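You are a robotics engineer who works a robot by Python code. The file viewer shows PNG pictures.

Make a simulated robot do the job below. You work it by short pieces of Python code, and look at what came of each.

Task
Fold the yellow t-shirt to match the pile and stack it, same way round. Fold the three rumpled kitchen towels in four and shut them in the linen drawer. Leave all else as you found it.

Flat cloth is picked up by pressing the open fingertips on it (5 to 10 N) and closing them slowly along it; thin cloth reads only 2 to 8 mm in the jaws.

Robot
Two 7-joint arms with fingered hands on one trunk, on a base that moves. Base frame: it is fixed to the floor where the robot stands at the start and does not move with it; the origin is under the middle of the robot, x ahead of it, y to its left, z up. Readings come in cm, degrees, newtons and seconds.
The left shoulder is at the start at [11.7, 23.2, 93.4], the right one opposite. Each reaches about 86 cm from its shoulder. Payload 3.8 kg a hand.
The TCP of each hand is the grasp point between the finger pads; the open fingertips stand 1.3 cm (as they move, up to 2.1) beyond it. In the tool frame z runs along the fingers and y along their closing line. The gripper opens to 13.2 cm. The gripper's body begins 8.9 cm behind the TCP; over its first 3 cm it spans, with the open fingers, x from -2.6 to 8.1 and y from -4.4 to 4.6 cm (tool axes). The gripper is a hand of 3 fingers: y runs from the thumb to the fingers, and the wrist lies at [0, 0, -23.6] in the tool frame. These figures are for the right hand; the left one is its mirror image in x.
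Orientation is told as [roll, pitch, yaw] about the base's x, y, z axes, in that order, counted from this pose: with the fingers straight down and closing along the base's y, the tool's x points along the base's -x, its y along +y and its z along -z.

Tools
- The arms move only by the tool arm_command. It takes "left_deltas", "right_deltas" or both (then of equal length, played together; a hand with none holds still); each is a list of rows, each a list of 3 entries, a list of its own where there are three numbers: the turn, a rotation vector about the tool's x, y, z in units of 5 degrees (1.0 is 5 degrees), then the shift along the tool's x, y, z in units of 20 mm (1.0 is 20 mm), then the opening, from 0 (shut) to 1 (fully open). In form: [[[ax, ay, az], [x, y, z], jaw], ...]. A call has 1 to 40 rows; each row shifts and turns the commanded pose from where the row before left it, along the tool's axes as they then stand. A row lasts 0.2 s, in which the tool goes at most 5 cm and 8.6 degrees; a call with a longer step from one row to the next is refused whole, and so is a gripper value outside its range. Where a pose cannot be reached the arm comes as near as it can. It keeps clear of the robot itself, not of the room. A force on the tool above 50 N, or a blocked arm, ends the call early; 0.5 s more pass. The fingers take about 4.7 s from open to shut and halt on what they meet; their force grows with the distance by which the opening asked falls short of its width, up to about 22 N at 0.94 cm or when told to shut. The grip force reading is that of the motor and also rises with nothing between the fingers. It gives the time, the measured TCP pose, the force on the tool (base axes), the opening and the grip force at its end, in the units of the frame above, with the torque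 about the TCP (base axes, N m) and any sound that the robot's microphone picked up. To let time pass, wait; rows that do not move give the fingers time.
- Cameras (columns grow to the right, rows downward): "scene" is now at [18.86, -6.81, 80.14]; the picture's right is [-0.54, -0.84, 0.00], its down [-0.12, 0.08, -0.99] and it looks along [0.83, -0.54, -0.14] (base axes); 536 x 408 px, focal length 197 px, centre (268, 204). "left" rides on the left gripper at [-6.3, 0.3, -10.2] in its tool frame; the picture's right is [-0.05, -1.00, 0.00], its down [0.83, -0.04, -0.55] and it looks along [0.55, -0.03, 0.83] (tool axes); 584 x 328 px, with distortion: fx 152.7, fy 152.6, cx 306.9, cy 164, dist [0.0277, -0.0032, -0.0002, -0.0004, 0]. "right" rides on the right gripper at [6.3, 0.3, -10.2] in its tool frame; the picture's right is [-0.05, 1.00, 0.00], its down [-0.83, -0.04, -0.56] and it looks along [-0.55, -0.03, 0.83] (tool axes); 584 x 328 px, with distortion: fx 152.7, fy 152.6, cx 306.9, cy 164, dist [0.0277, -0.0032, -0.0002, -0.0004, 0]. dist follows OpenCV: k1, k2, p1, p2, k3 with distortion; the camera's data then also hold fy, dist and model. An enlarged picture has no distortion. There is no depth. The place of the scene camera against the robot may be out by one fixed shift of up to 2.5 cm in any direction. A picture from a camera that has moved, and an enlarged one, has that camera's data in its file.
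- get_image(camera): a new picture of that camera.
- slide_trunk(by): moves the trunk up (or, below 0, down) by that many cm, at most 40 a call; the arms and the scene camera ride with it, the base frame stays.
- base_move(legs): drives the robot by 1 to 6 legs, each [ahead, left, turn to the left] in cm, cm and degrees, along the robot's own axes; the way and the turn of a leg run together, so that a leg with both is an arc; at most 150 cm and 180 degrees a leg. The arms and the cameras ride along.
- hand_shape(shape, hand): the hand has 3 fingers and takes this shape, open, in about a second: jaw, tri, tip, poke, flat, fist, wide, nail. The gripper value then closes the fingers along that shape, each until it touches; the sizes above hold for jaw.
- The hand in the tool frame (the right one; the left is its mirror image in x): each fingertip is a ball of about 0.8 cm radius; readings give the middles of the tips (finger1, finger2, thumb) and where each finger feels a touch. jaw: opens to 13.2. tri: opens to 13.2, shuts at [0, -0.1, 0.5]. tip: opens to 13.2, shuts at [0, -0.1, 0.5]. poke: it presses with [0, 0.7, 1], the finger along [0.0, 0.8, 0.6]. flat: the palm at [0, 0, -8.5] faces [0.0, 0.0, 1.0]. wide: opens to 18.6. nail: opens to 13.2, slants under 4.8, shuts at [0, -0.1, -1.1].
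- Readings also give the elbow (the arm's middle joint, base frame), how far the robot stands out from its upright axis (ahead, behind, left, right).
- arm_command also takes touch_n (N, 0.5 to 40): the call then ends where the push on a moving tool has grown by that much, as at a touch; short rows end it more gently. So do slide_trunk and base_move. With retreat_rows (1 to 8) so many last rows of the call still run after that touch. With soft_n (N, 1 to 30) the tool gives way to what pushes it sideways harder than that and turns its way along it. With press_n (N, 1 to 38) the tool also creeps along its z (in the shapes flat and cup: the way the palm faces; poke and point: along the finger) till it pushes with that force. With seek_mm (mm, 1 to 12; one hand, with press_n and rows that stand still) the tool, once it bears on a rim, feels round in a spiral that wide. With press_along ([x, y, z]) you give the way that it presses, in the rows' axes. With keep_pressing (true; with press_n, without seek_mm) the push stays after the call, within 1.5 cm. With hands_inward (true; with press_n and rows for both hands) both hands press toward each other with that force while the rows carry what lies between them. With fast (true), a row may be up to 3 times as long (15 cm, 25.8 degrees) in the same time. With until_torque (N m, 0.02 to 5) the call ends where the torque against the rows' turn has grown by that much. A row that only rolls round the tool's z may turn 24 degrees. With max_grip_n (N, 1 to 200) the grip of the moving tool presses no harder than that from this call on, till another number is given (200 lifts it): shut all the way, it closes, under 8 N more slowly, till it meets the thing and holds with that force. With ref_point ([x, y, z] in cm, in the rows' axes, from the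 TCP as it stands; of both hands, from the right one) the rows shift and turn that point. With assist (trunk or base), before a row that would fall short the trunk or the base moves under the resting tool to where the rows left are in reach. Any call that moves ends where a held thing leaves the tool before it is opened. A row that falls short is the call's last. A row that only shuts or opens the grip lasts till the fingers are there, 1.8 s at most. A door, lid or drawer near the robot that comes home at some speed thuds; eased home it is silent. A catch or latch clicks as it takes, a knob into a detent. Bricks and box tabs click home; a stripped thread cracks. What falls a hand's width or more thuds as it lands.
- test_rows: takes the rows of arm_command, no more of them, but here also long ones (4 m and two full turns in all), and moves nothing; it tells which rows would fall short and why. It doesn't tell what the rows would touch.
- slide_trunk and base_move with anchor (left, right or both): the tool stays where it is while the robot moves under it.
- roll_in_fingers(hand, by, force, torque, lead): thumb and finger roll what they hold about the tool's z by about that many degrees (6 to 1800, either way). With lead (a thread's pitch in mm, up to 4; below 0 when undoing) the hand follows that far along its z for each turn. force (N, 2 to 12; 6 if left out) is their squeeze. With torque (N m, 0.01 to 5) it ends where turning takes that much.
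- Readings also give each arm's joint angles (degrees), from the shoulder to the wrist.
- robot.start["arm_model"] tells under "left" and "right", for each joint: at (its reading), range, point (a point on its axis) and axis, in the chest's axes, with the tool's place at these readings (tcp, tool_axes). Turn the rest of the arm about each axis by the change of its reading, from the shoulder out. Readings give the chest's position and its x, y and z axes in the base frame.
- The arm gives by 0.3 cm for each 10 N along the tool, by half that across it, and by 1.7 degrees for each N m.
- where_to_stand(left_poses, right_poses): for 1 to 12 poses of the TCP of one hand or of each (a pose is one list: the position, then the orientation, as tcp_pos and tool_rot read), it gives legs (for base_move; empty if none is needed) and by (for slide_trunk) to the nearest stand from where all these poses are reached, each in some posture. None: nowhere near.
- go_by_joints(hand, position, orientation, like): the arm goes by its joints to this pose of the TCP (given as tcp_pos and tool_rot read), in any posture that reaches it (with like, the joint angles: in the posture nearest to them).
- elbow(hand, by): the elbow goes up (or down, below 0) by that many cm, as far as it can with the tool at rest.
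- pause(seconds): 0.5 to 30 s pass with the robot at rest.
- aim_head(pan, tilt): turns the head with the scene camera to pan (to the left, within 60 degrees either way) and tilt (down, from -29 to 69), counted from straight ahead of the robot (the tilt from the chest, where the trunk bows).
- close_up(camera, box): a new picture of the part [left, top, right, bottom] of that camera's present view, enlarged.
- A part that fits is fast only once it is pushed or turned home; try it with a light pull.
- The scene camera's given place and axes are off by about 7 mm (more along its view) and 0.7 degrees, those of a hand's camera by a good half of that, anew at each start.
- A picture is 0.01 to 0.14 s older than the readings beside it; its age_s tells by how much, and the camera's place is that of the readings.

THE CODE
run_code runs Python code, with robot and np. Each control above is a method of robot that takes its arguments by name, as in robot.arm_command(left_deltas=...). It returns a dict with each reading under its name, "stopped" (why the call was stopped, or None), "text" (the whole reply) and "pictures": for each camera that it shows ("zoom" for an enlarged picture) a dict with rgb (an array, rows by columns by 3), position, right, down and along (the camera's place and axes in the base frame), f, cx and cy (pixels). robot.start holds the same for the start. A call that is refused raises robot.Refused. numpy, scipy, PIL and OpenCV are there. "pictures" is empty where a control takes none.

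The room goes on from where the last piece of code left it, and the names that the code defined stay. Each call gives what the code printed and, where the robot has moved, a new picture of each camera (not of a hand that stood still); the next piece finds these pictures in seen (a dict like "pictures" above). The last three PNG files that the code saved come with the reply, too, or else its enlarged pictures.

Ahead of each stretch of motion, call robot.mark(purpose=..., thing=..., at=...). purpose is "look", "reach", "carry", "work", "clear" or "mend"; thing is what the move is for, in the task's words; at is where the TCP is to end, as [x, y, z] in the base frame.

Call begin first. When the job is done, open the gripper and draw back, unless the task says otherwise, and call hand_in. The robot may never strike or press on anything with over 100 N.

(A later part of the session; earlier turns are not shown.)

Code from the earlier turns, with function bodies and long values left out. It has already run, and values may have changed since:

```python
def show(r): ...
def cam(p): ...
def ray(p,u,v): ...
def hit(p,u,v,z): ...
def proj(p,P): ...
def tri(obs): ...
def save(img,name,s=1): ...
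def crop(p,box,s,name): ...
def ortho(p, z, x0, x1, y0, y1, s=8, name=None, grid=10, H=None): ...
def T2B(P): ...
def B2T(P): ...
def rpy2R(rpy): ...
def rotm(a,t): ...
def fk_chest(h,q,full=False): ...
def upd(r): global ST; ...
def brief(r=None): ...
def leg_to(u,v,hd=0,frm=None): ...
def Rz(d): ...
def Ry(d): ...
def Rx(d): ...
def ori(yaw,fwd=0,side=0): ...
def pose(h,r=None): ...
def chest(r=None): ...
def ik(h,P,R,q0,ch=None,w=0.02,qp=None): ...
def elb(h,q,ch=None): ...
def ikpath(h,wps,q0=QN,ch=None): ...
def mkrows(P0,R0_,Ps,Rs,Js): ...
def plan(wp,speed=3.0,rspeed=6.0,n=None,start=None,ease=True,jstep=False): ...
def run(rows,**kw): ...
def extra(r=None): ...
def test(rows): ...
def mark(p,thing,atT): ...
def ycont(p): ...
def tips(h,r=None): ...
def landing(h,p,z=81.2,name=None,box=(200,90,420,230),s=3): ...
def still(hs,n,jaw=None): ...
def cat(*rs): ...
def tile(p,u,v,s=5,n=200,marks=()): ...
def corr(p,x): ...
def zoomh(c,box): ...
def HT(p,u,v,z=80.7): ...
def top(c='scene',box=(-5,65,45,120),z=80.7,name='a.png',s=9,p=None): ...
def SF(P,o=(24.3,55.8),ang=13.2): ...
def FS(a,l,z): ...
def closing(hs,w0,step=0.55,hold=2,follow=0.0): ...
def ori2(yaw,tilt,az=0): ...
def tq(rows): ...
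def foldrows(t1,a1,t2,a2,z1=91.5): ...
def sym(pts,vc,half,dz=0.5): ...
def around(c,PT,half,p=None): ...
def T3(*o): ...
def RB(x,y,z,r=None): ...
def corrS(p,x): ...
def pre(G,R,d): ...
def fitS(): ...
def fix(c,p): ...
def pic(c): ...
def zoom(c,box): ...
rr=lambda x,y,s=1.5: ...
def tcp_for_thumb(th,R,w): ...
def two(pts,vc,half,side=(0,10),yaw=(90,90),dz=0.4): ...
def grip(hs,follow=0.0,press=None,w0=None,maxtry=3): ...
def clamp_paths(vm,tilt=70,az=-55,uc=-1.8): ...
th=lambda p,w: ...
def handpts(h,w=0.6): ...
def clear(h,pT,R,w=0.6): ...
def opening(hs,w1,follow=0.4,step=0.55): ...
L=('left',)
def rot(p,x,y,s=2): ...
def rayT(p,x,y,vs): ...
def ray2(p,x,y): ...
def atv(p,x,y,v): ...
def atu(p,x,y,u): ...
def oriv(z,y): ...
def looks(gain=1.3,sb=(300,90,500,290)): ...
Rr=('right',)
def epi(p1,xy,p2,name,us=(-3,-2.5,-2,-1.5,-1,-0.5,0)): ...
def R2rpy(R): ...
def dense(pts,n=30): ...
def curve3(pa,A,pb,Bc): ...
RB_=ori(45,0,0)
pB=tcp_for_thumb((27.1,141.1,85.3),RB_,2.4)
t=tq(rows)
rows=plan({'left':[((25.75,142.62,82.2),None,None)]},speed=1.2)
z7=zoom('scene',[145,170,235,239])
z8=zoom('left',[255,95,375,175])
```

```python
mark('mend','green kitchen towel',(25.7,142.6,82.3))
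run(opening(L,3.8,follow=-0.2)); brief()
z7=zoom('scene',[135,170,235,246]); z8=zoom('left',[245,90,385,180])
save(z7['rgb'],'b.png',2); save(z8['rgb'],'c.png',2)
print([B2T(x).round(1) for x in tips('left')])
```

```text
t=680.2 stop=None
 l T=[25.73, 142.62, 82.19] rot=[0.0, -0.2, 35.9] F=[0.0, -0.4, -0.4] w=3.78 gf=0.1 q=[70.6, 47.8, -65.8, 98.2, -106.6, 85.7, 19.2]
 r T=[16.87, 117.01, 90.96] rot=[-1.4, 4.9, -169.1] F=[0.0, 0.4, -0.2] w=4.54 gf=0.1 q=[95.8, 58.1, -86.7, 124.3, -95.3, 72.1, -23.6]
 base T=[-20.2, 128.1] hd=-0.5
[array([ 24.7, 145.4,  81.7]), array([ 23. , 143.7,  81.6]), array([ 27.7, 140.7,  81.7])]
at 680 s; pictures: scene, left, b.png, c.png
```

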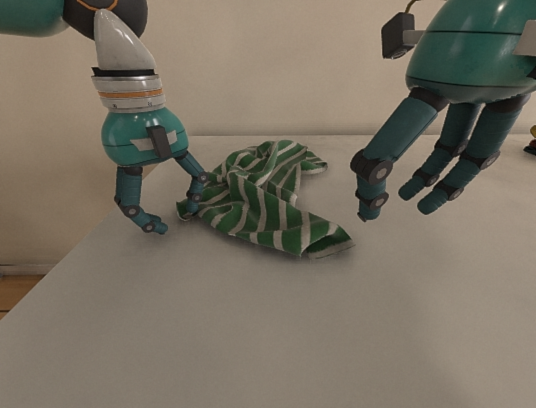

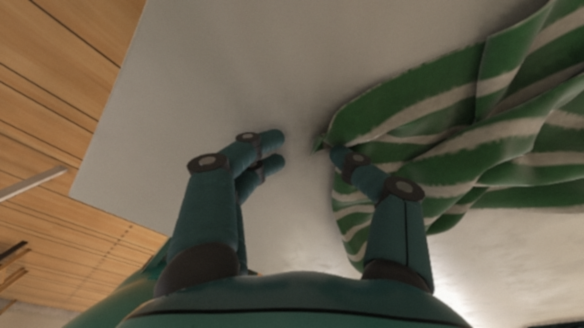

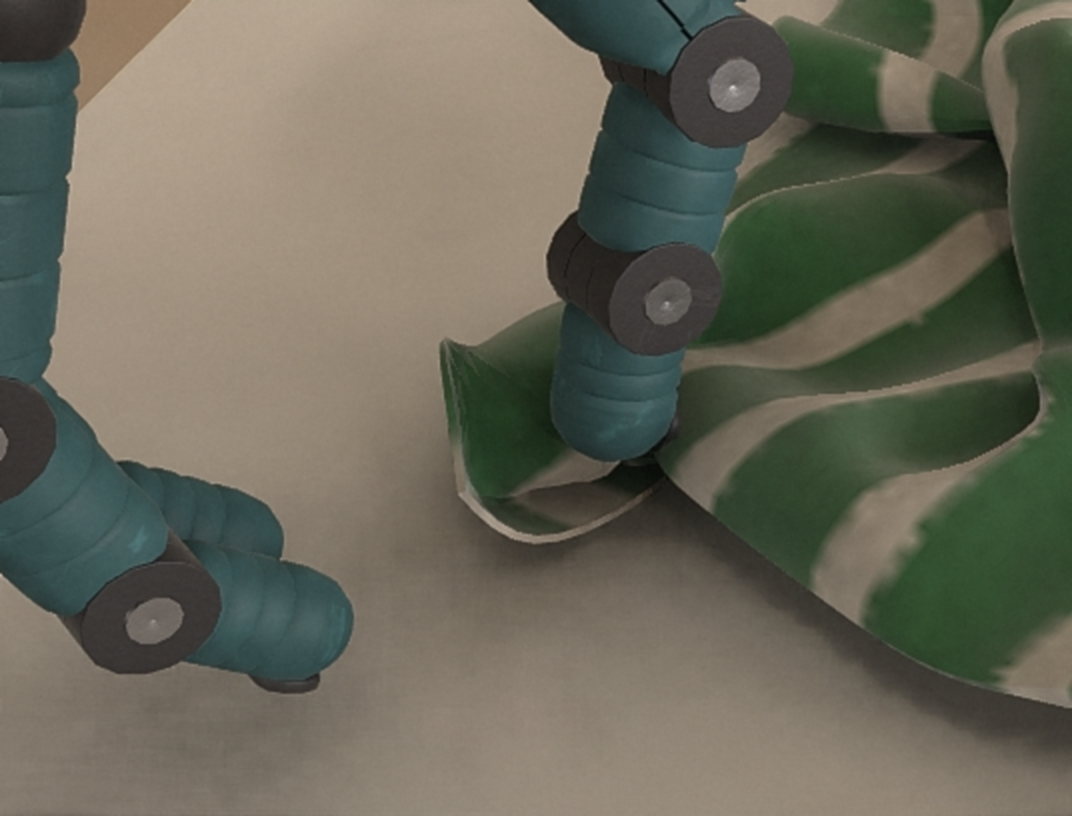

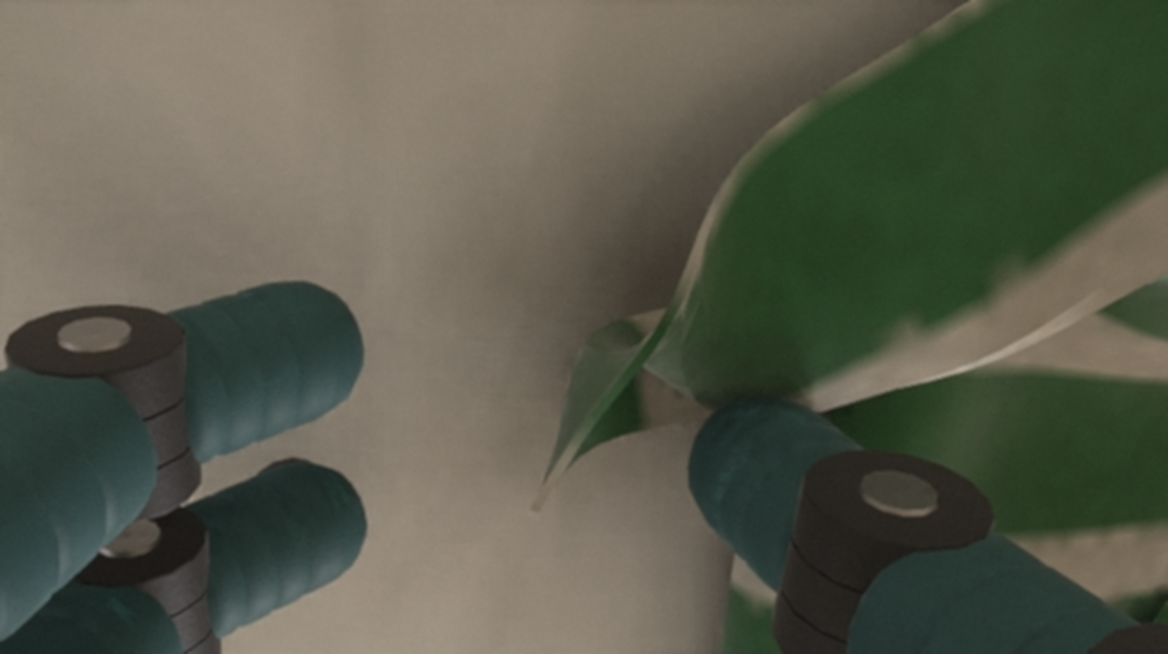

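```python
print('tip',T3((z7,462/2,492/2),(z8,537/2,510/2)))
mark('mend','green kitchen towel',(26.8,141.6,81.5))
run(plan({'left':[((25.7,142.65,81.7),None,None)]},speed=1.0),touch_n=6)
run(still(L,4),press_n=4); brief()
z7=zoom('scene',[135,170,235,246]); save(z7['rgb'],'a.png',2)
grip(L,follow=0.5,press=4)
z7=zoom('scene',[135,170,235,246]); z8=zoom('left',[245,90,385,180])
save(z7['rgb'],'b.png',2); save(z8['rgb'],'c.png',2)
```

```text
tip (array([ 25.2, 142.3,  82.2]), [0.05, 0.05])
t=682.2 stop=None
 l T=[25.72, 142.61, 81.54] rot=[-0.4, -0.3, 35.8] F=[-0.2, -0.5, 4.8] w=3.74 gf=0.0 q=[70.0, 47.6, -66.1, 98.0, -107.4, 84.8, 19.1]
 r T=[16.84, 117.01, 90.94] rot=[-1.4, 4.9, -169.1] F=[-0.1, 0.2, -0.3] w=4.54 gf=0.0 q=[95.8, 58.0, -86.7, 124.2, -95.3, 72.1, -23.6]
 base T=[-20.2, 128.1] hd=-0.5
t=685.3 stop=None
 l T=[26.83, 141.55, 81.23] rot=[-0.1, -0.2, 35.8] F=[-0.9, 0.6, 0.8] w=0.00 gf=21.7 q=[71.1, 44.9, -66.5, 94.1, -107.4, 84.9, 18.0]
 r T=[16.87, 117.01, 91.01] rot=[-1.4, 4.9, -169.1] F=[0.0, 0.5, -0.2] w=4.54 gf=0.0 q=[95.9, 58.1, -86.6, 124.3, -95.2, 72.1, -23.5]
 base T=[-20.2, 128.1] hd=-0.5
at 685 s; pictures: scene, left, a.png, b.png, c.png
```

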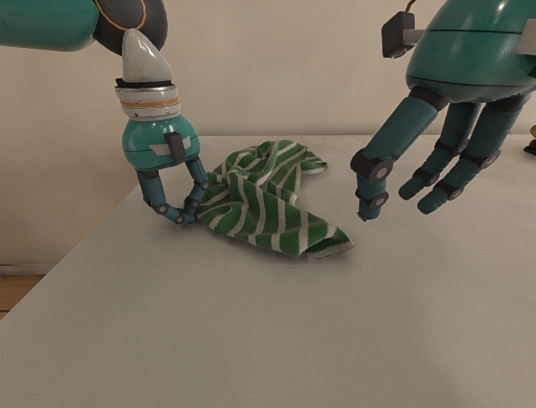

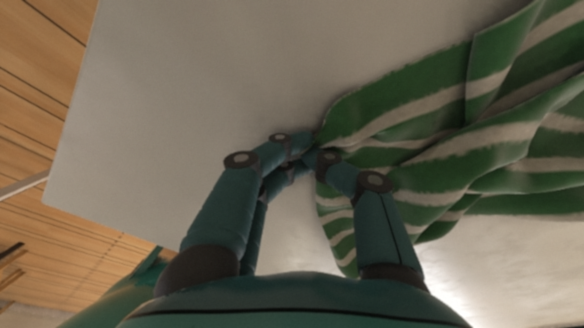

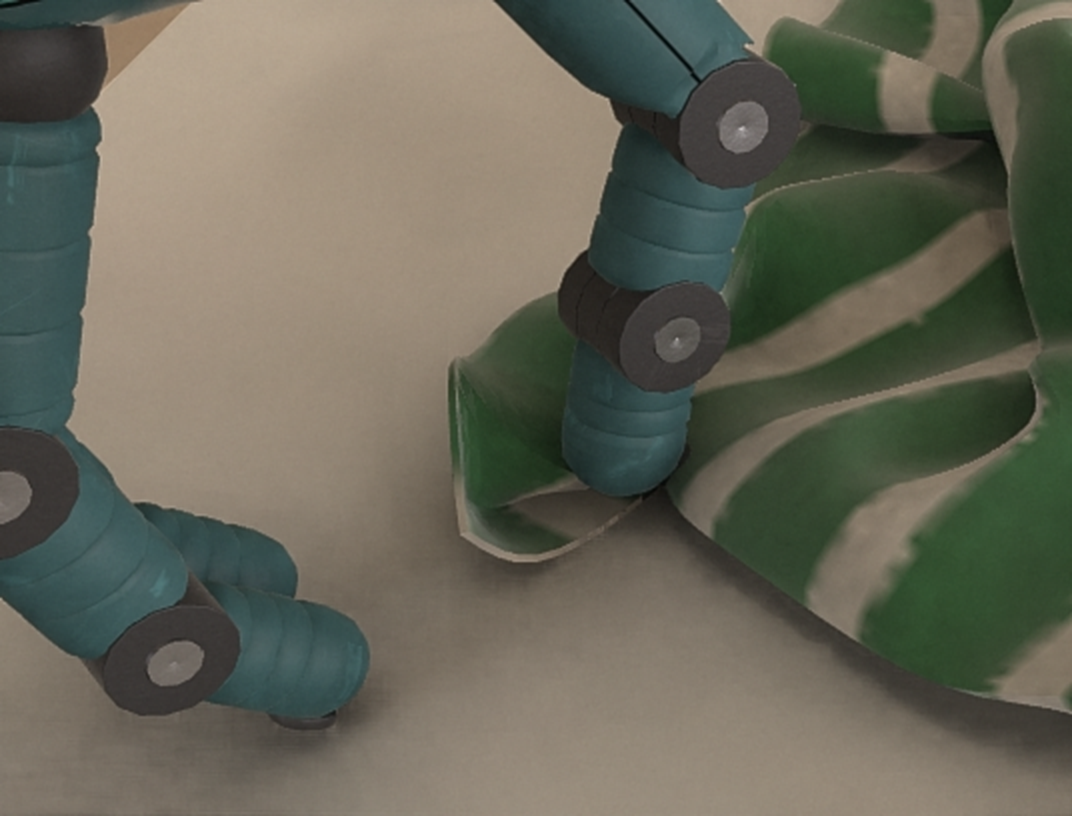

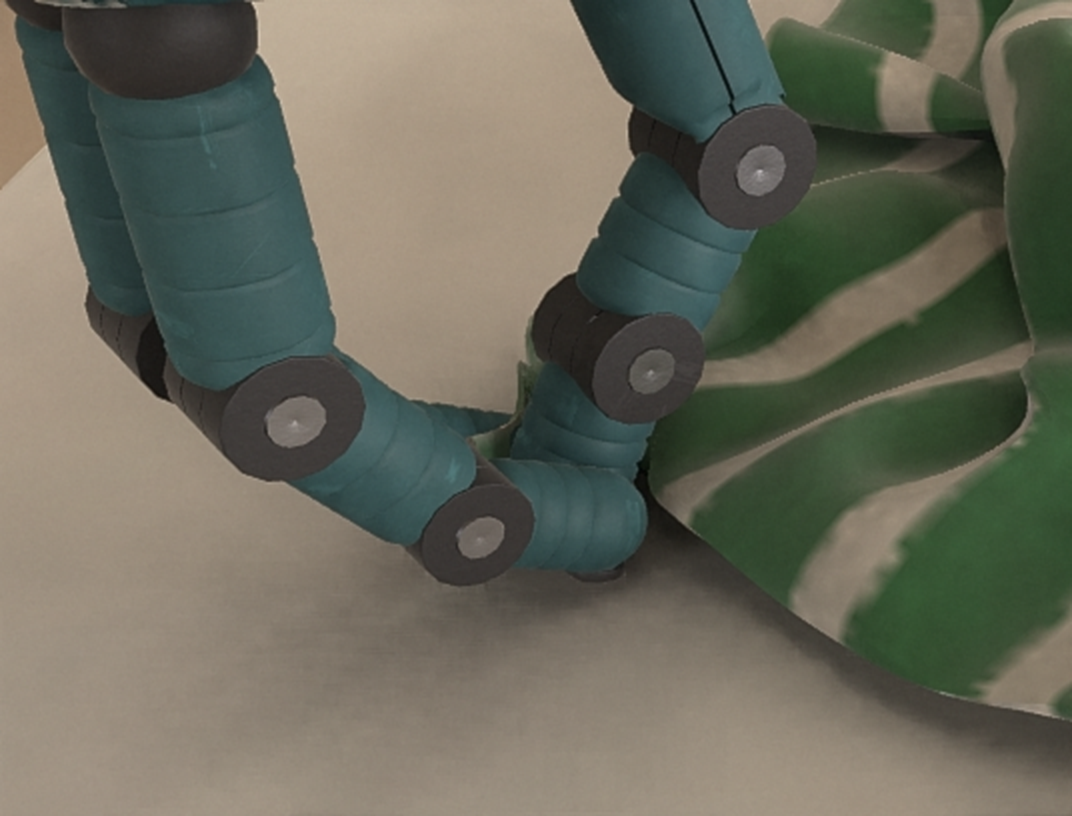

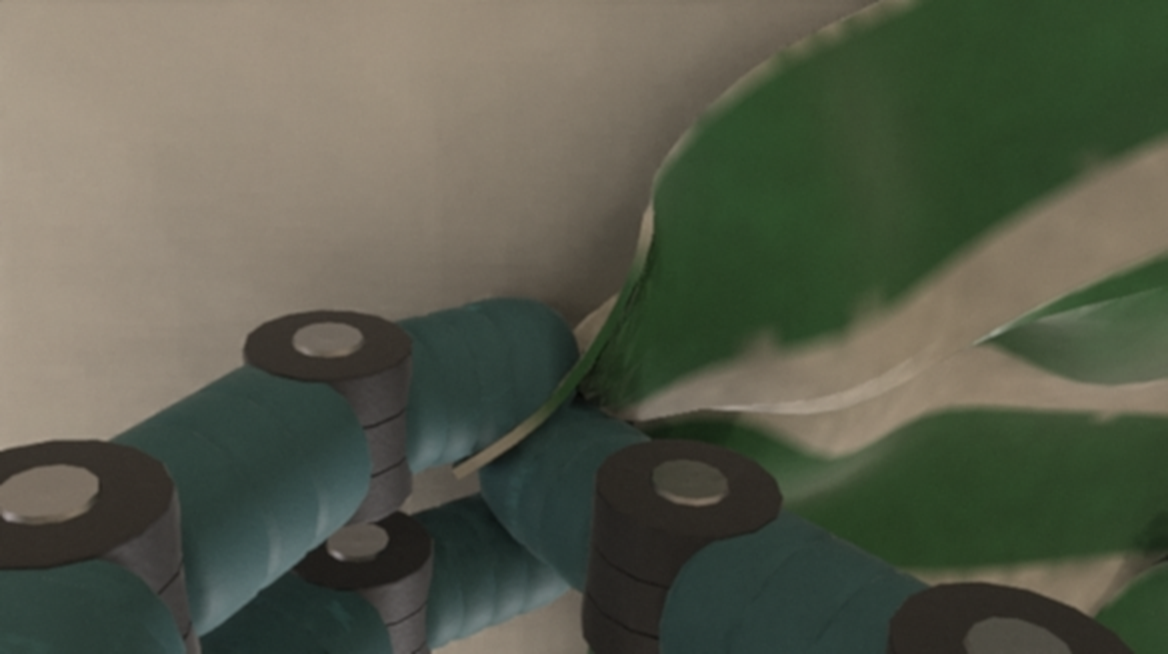

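```python
mark('work','green kitchen towel',(30,149,93))
rows=plan({'left':[((26.8,142,84.5),None,0),((28.3,145.5,89.5),ori(42,3),0),((30,149,93),ori(40,6),0)]},speed=2.0)
t=tq(rows); print(t)
if t.startswith('every'):
    run(rows); brief()
    z6=zoom('scene',[100,90,380,300]); z8=zoom('left',[225,70,405,190]); pr=pic('right')
    save(z6['rgb'],'a.png',2); save(z8['rgb'],'b.png',2); save(pr['rgb'],'c.png',2)
```

```text
every row is in reach
t=687.7 stop=None
 l T=[30.06, 148.98, 92.95] rot=[-3.7, -4.4, 30.8] F=[-0.5, -0.3, -0.7] w=0.00 gf=22.2 q=[76.8, 59.4, -59.1, 100.0, -99.8, 89.9, 6.2]
 r T=[16.87, 117.01, 90.97] rot=[-1.4, 4.9, -169.1] F=[-0.3, 0.6, -0.5] w=4.54 gf=0.1 q=[95.8, 58.1, -86.7, 124.3, -95.2, 72.1, -23.6]
 base T=[-20.2, 128.1] hd=-0.5
at 688 s; pictures: scene, left, a.png, b.png, c.png
```

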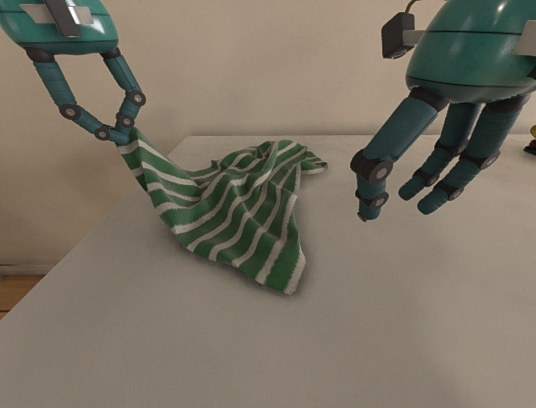

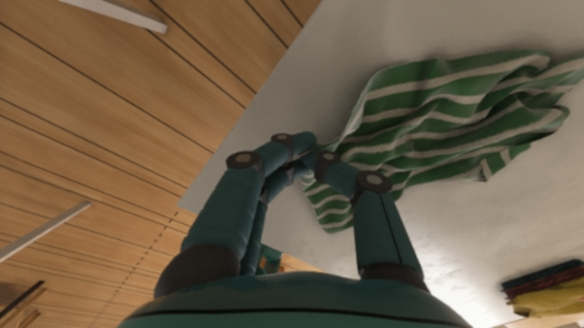

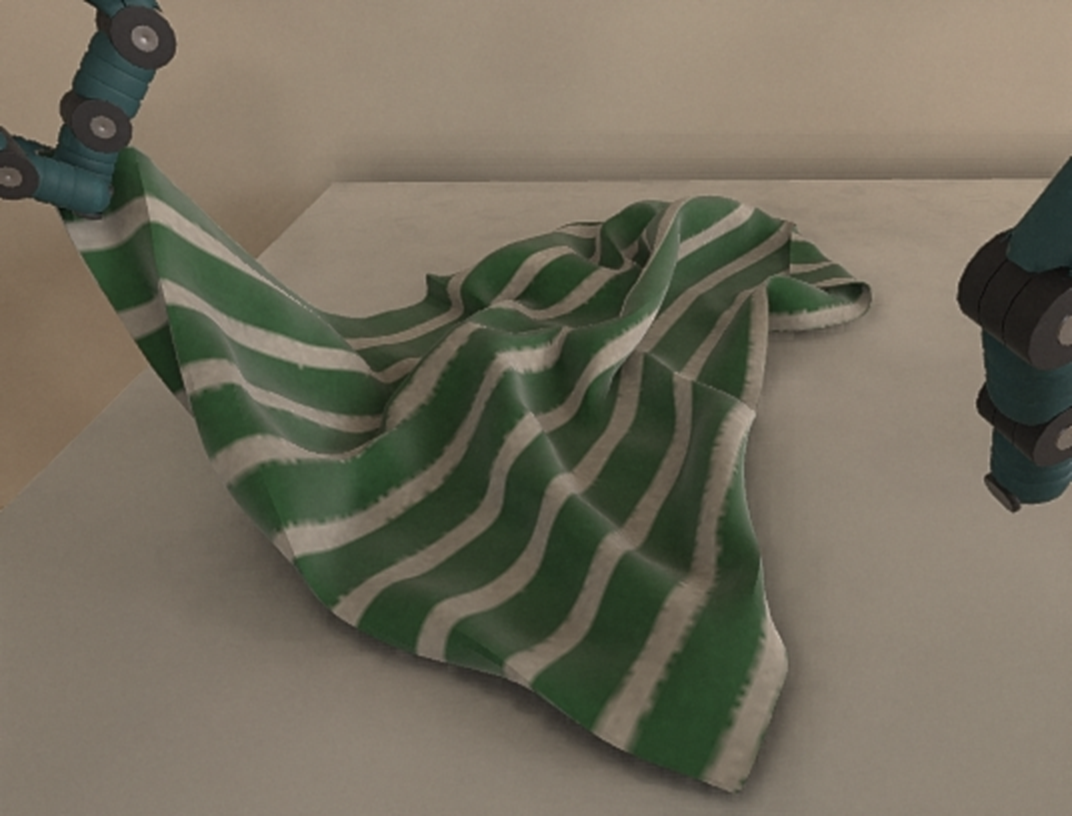

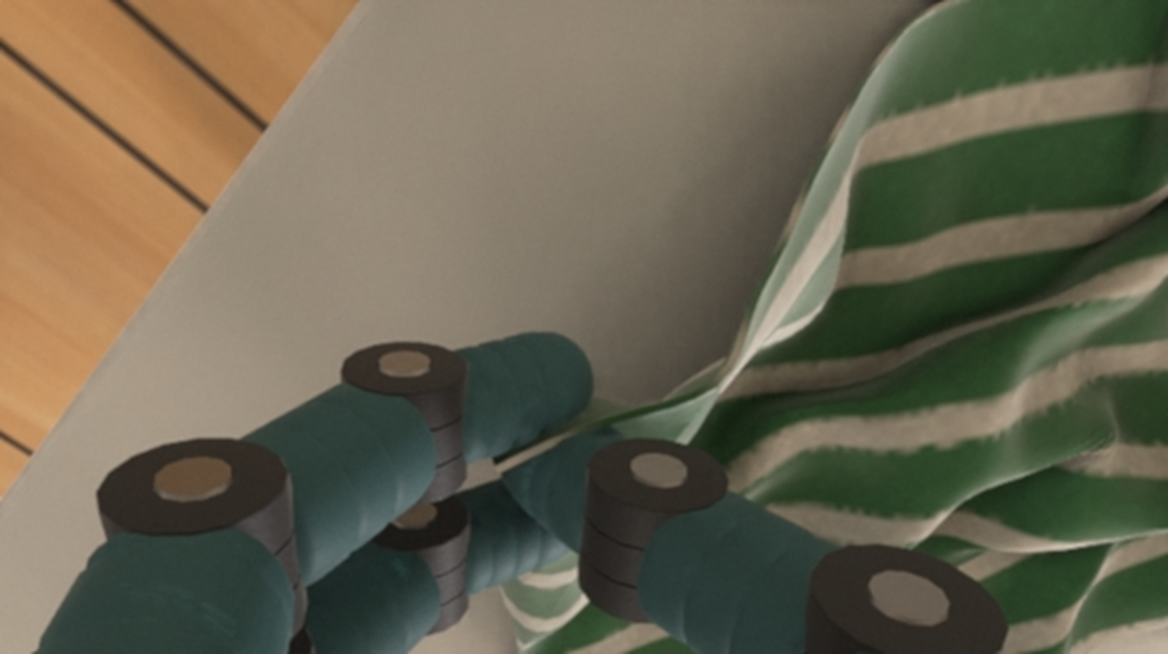

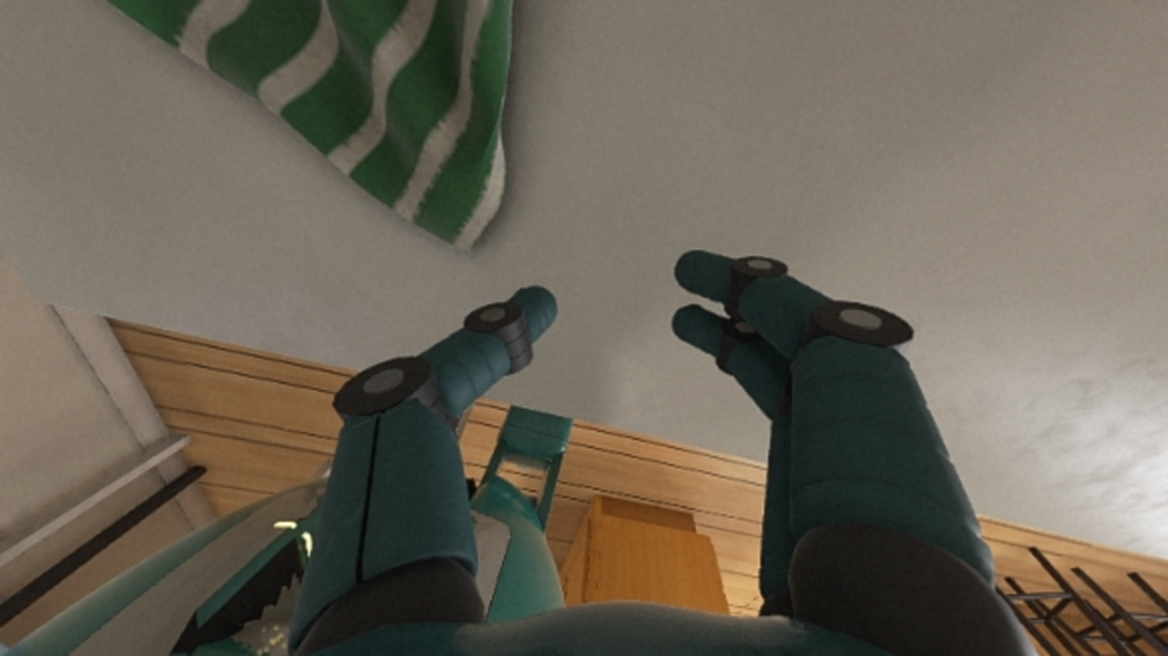

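```python
A=np.array(T3((z6,370,396),(pr,234,125.5))[0]); print(A,T3((z6,370,396),(pr,234,125.5)))
s1=HT(z6,300,364,80.7); s2=HT(z6,258,336,80.8); h1=T3((z6,393.5,332),(pr,252,92)); print(s1,s2,h1)
A=HT(z6,370,396,80.7); es=(s1-A); es[2]=0; es/=np.linalg.norm(es); el=np.array([es[1],-es[0],0]); print(A,es,el)
psi=np.degrees(np.arctan2(es[0],-es[1])); print(psi)
cA=A+3.0*es+1.9*el; print(cA)
RA=ori(psi,0,0)
rows=plan({'right':[((cA[0]+0.3,cA[1]-2.5,88),ori(psi+15,1,1),4.4),((cA[0],cA[1],84.5),RA,4.4)]},speed=2.5)
print(tq(rows))
```

```text
[ 13.4 126.   80.9] (array([ 13.4, 126. ,  80.9]), [0.03, 0.03])
[ 15.49 130.02  80.7 ] [ 17.47 132.84  80.8 ] (array([ 17.9, 124.1,  80.8]), [0.21, 0.21])
[ 13.45 125.96  80.7 ] [0.45 0.89 0.  ] [ 0.89 -0.45  0.  ]
153.37358195721004
[ 16.49 127.79  80.7 ]
every row is in reach
at 688 s; pictures: scene
```

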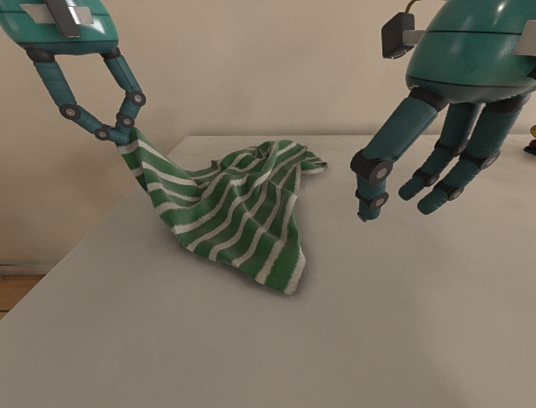

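```python
cA=A+3.2*es+1.9*el
mark('reach','green kitchen towel',(cA[0],cA[1],82.1))
rows=plan({'right':[((cA[0]+0.3,cA[1]-2.5,88),ori(psi+15,1,1),4.4),((cA[0],cA[1],84.8),RA,4.4)]},speed=2.5)
run(rows)
run(plan({'right':[((cA[0],cA[1],82.5),None,None)]},speed=1.5),touch_n=8)
run(still(Rr,6),press_n=7); brief()
z7=zoom('scene',[220,220,340,311]); save(z7['rgb'],'a.png',2)
grip(Rr,press=7)
z7=zoom('scene',[220,220,340,311]); z8=zoom('right',[225,80,385,200])
save(z7['rgb'],'b.png',2); save(z8['rgb'],'c.png',2)
```

```text
t=693.1 stop=None
 l T=[30.0, 148.93, 92.89] rot=[-3.6, -4.4, 30.8] F=[-0.3, -0.6, -0.7] w=0.00 gf=21.5 q=[76.8, 59.3, -59.1, 99.9, -99.9, 89.9, 6.2]
 r T=[16.64, 128.07, 82.07] rot=[-0.3, 0.2, 144.1] F=[-0.4, -0.7, 6.9] w=4.43 gf=0.0 q=[91.1, 31.7, -89.9, 104.1, -100.1, 72.9, 28.9]
 base T=[-20.2, 128.1] hd=-0.5
t=697.4 stop=None
 l T=[30.04, 148.99, 92.94] rot=[-3.7, -4.4, 30.8] F=[-0.4, -0.6, -0.7] w=0.00 gf=22.1 q=[76.8, 59.3, -59.1, 100.0, -99.9, 89.9, 6.2]
 r T=[16.67, 128.02, 81.81] rot=[-0.2, 0.1, 144.1] F=[-0.5, 0.9, 6.0] w=1.01 gf=21.8 q=[90.9, 31.6, -90.1, 103.9, -100.2, 72.9, 28.8]
 base T=[-20.2, 128.1] hd=-0.5
at 697 s; pictures: scene, right, a.png, b.png, c.png
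```

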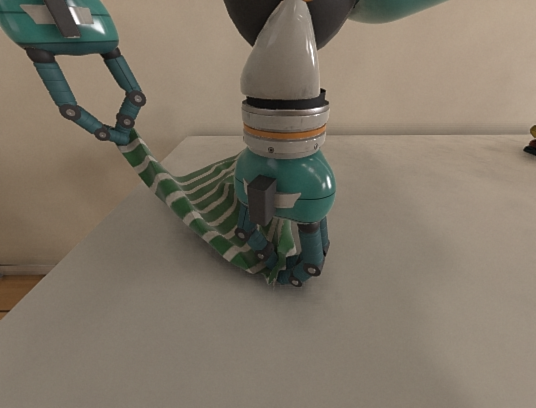

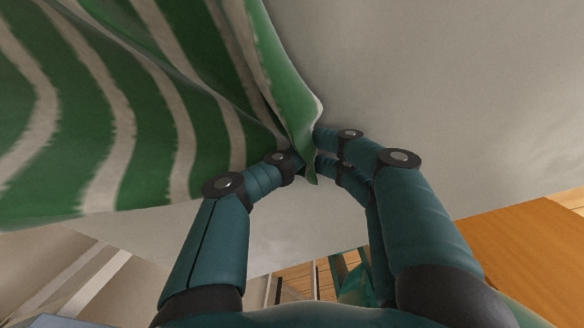

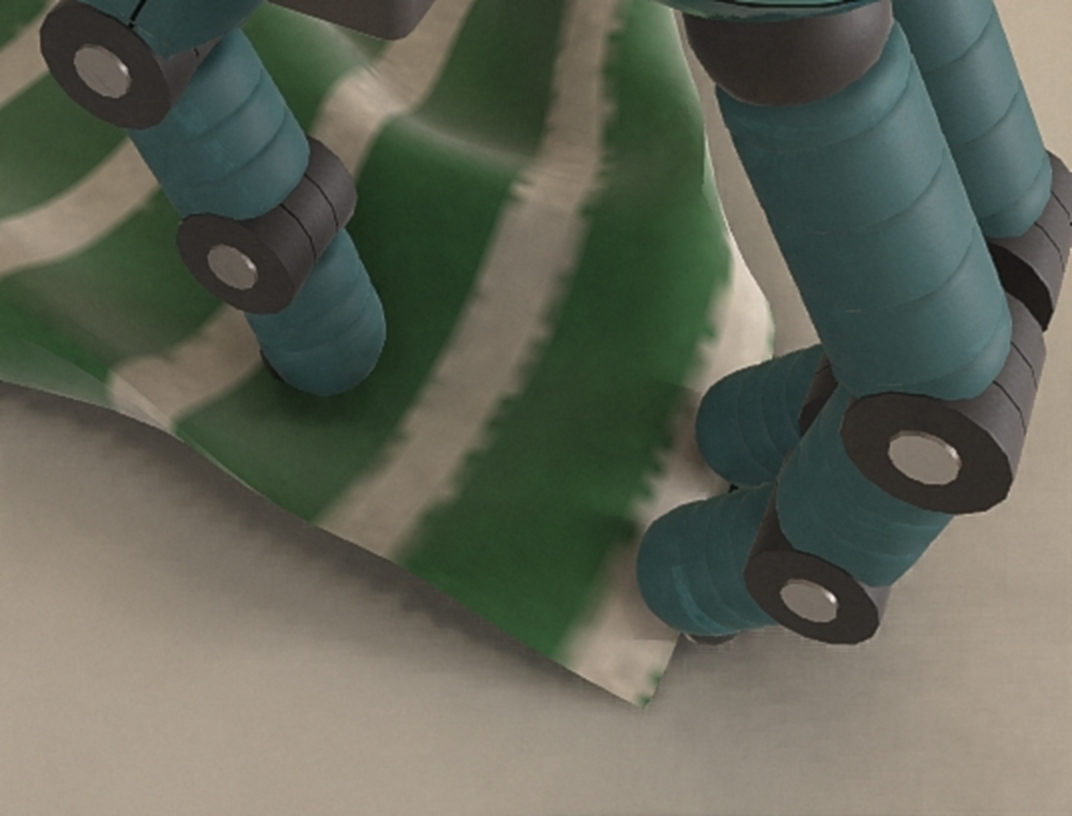

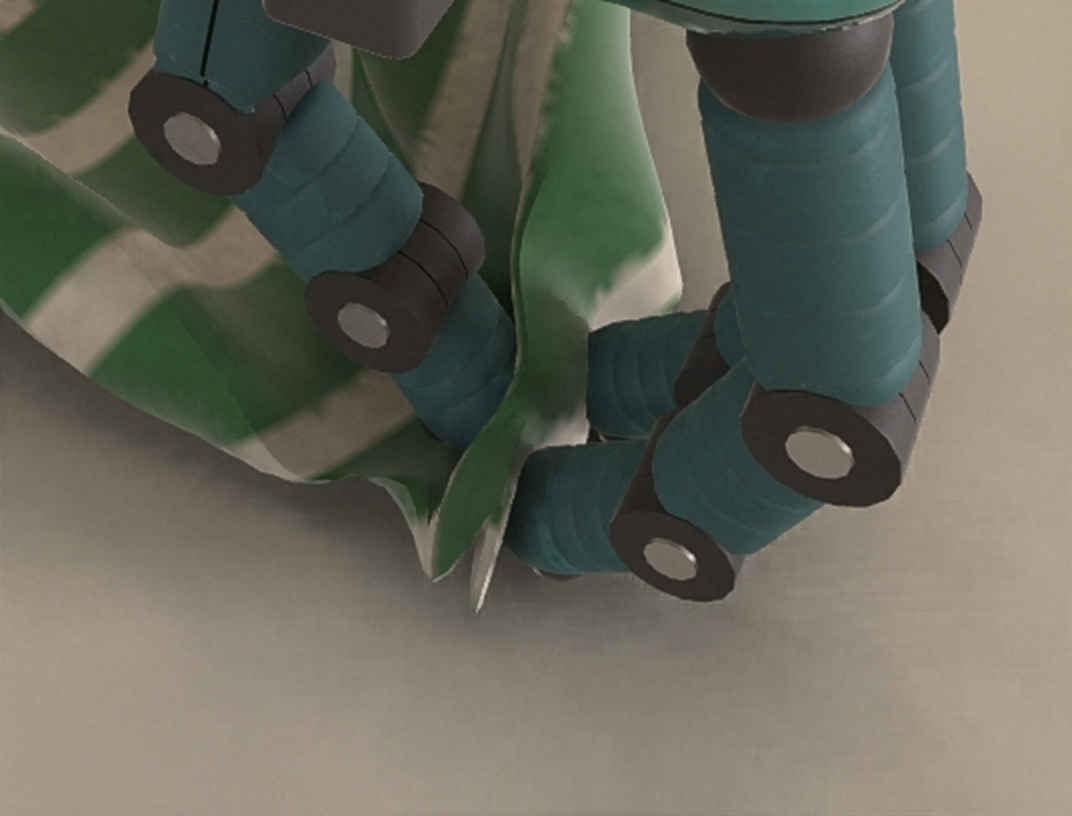

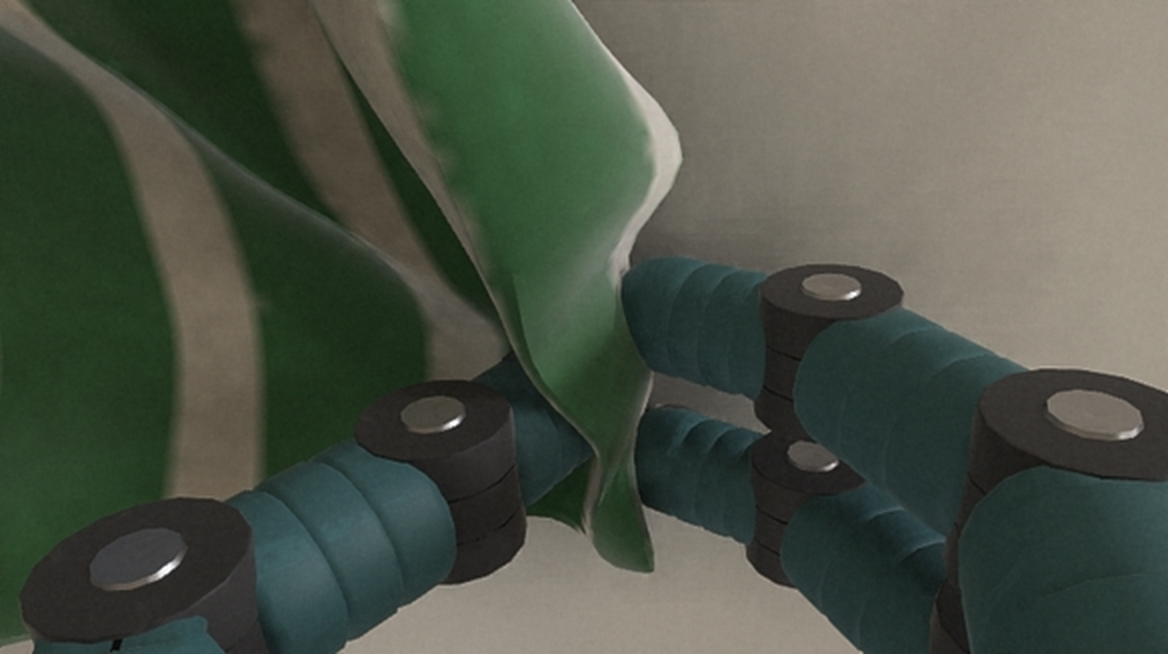

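```python
mark('carry','green kitchen towel',(23,128,132))
rows=plan({'left':[((29.8,148.8,95),None,0),((28.5,147.3,100),ori(40,8),0),((26,144,113),ori(40,15),0),((23,141.8,132),ori(38,30),0)],
           'right':[((16.9,127.2,85.5),None,0),((18.5,123.7,91.5),ori(160,4),0),((21.5,117.4,109),ori(172,14),0),((23,114.4,132),ori(180,30),0)]},speed=3.2)
t=tq(rows); print(t)
if t.startswith('every'):
    run(rows); brief()
    ps=pic('scene'); save(ps['rgb'],'a.png',2)
```

```text
every row is in reach
t=701.6 stop=None
 l T=[22.99, 141.75, 131.89] rot=[-19.5, -23.2, 33.1] F=[-0.3, -0.6, -0.8] w=0.00 gf=22.3 q=[132.9, 65.1, -66.5, 101.2, -76.5, 103.5, 17.3]
 r T=[23.21, 114.54, 131.68] rot=[0.2, 29.8, 171.0] F=[-0.1, 0.4, -0.8] w=1.01 gf=22.0 q=[131.4, 64.3, -65.1, 100.4, -77.4, 103.3, -22.6]
 base T=[-20.2, 128.1] hd=-0.5
at 702 s; pictures: scene, right, left, a.png
```

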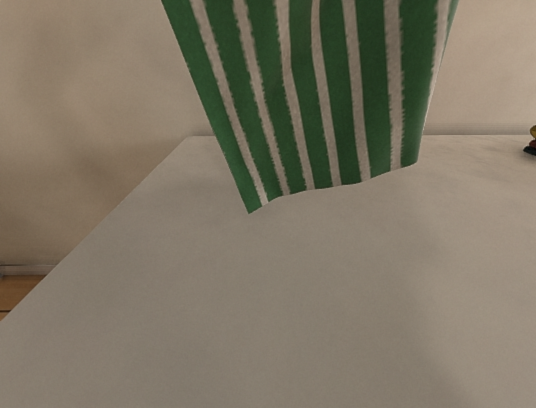

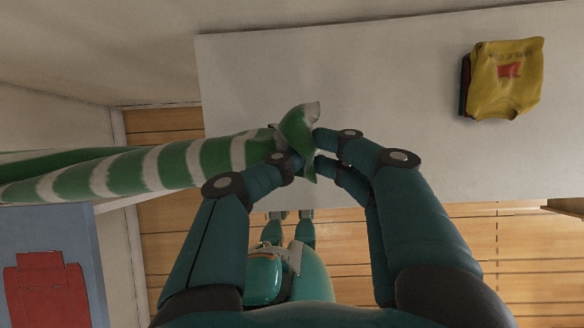

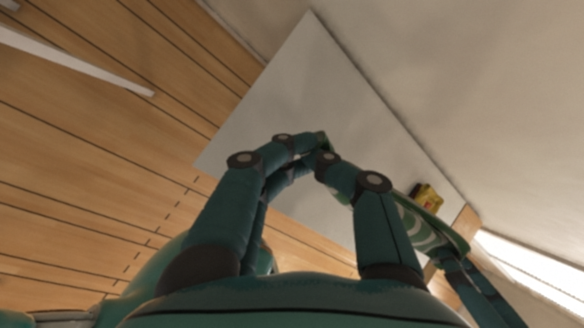

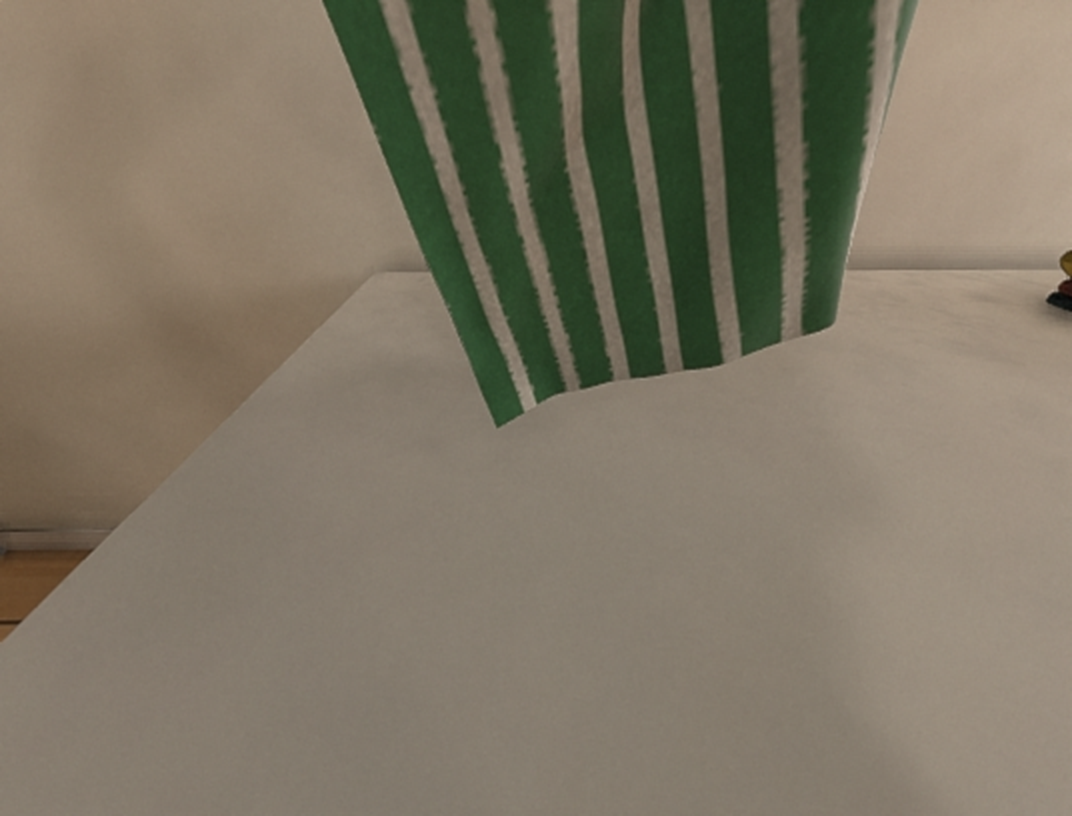

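```python
mark('carry','green kitchen towel',(-9,88,113))
upd(robot.base_move(legs=[leg_to(-53,88,0)])); brief()
pl_=B2T(pose('left')[0]); pr_=B2T(pose('right')[0]); vm=(pl_[1]+pr_[1])/2; print(pl_,pr_,vm)
rows=plan({'left':[((-9,vm+13.75,113),ori(35,0),0)],'right':[((-9,vm-13.75,113),ori(180,0),0)]},speed=3.2)
t=tq(rows); print(t)
if t.startswith('every'):
    run(rows); brief()
    ps=pic('scene'); save(ps['rgb'],'a.png',2)
    print(B2T(ps['position']))
```

```text
t=706.0 stop=None
 l T=[-9.77, 102.4, 132.01] rot=[-19.6, -23.2, 33.7] F=[-0.4, -0.6, -0.4] w=0.00 gf=21.6 q=[133.0, 65.0, -66.5, 101.1, -76.5, 103.5, 17.2]
 r T=[-9.29, 75.23, 131.79] rot=[0.2, 30.0, 171.6] F=[0.0, 0.7, -0.8] w=1.01 gf=21.6 q=[131.5, 64.3, -65.1, 100.4, -77.4, 103.4, -22.6]
 base T=[-53.2, 88.6] hd=-0.1
[ -9.77 102.4  132.01] [ -9.29  75.23 131.79] 88.8142494581675
every row is in reach
t=708.1 stop=None
 l T=[-9.02, 102.61, 112.94] rot=[0.1, -0.3, 25.8] F=[-0.1, -0.6, -0.5] w=0.00 gf=22.1 q=[113.1, 60.4, -73.2, 98.9, -68.0, 98.4, 10.5]
 r T=[-8.99, 75.11, 112.98] rot=[-0.2, -0.1, 170.9] F=[-0.2, 0.4, -0.5] w=1.01 gf=22.0 q=[112.6, 59.6, -72.3, 98.2, -68.0, 98.8, -24.6]
 base T=[-53.2, 88.6] hd=-0.1
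[-30.58  89.28 101.44]
at 708 s; pictures: scene, right, left, a.png
```

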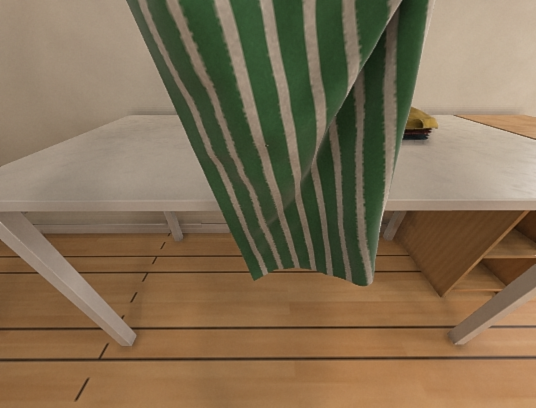

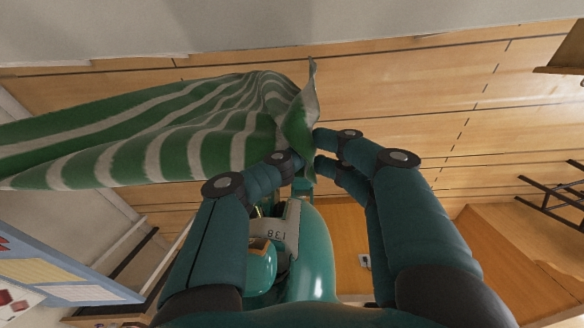

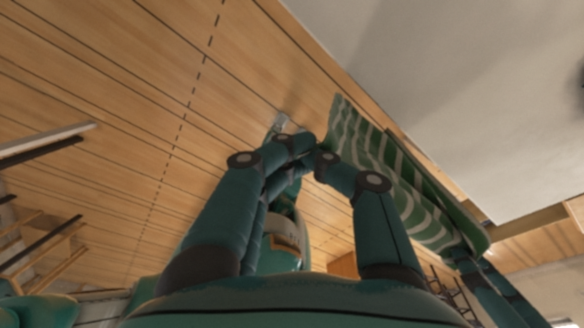

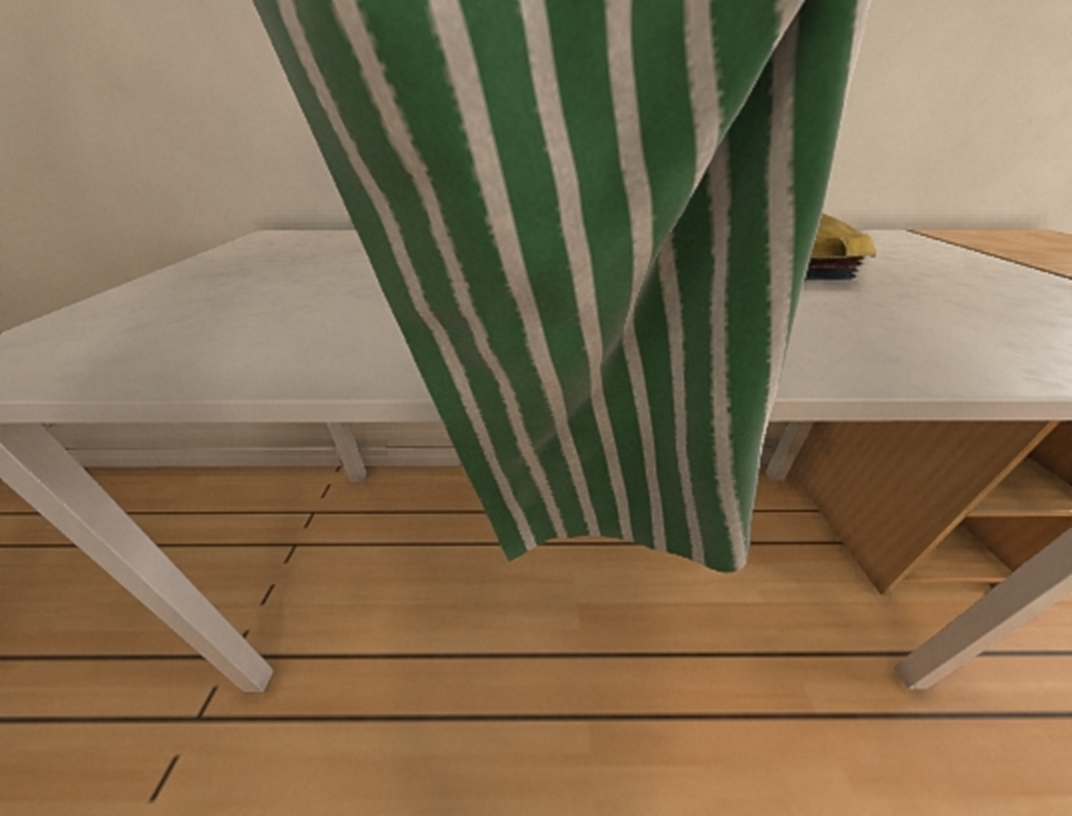

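```python
mark('work','green kitchen towel',(1,vm,111))
rows=plan({'left':[((-5,vm+13.8,112.5),ori(35,0),0),((1,vm+13.8,111),ori(35,3),0)],'right':[((-5,vm-13.8,112.5),ori(140,0),0),((1,vm-13.8,111),ori(125,3),0)]},speed=2.5,rspeed=7)
t=tq(rows); print(t)
if t.startswith('every'):
    run(rows); brief()
    ps=pic('scene'); save(ps['rgb'],'a.png',2); pr=pic('right'); save(pr['rgb'],'b.png',2)
```

```text
every row is in reach
t=710.8 stop=None
 l T=[1.02, 102.65, 110.95] rot=[-1.8, -2.1, 25.8] F=[-0.2, -1.1, -0.8] w=0.00 gf=22.6 q=[110.5, 50.7, -75.7, 76.3, -76.3, 96.9, -4.4]
 r T=[1.0, 74.94, 110.99] rot=[-2.5, 2.0, 116.0] F=[-0.4, 1.2, -0.1] w=1.01 gf=22.2 q=[113.6, 50.7, -80.8, 76.4, -73.5, 94.2, 15.0]
 base T=[-53.2, 88.6] hd=-0.1
at 711 s; pictures: scene, right, left, a.png, b.png
```

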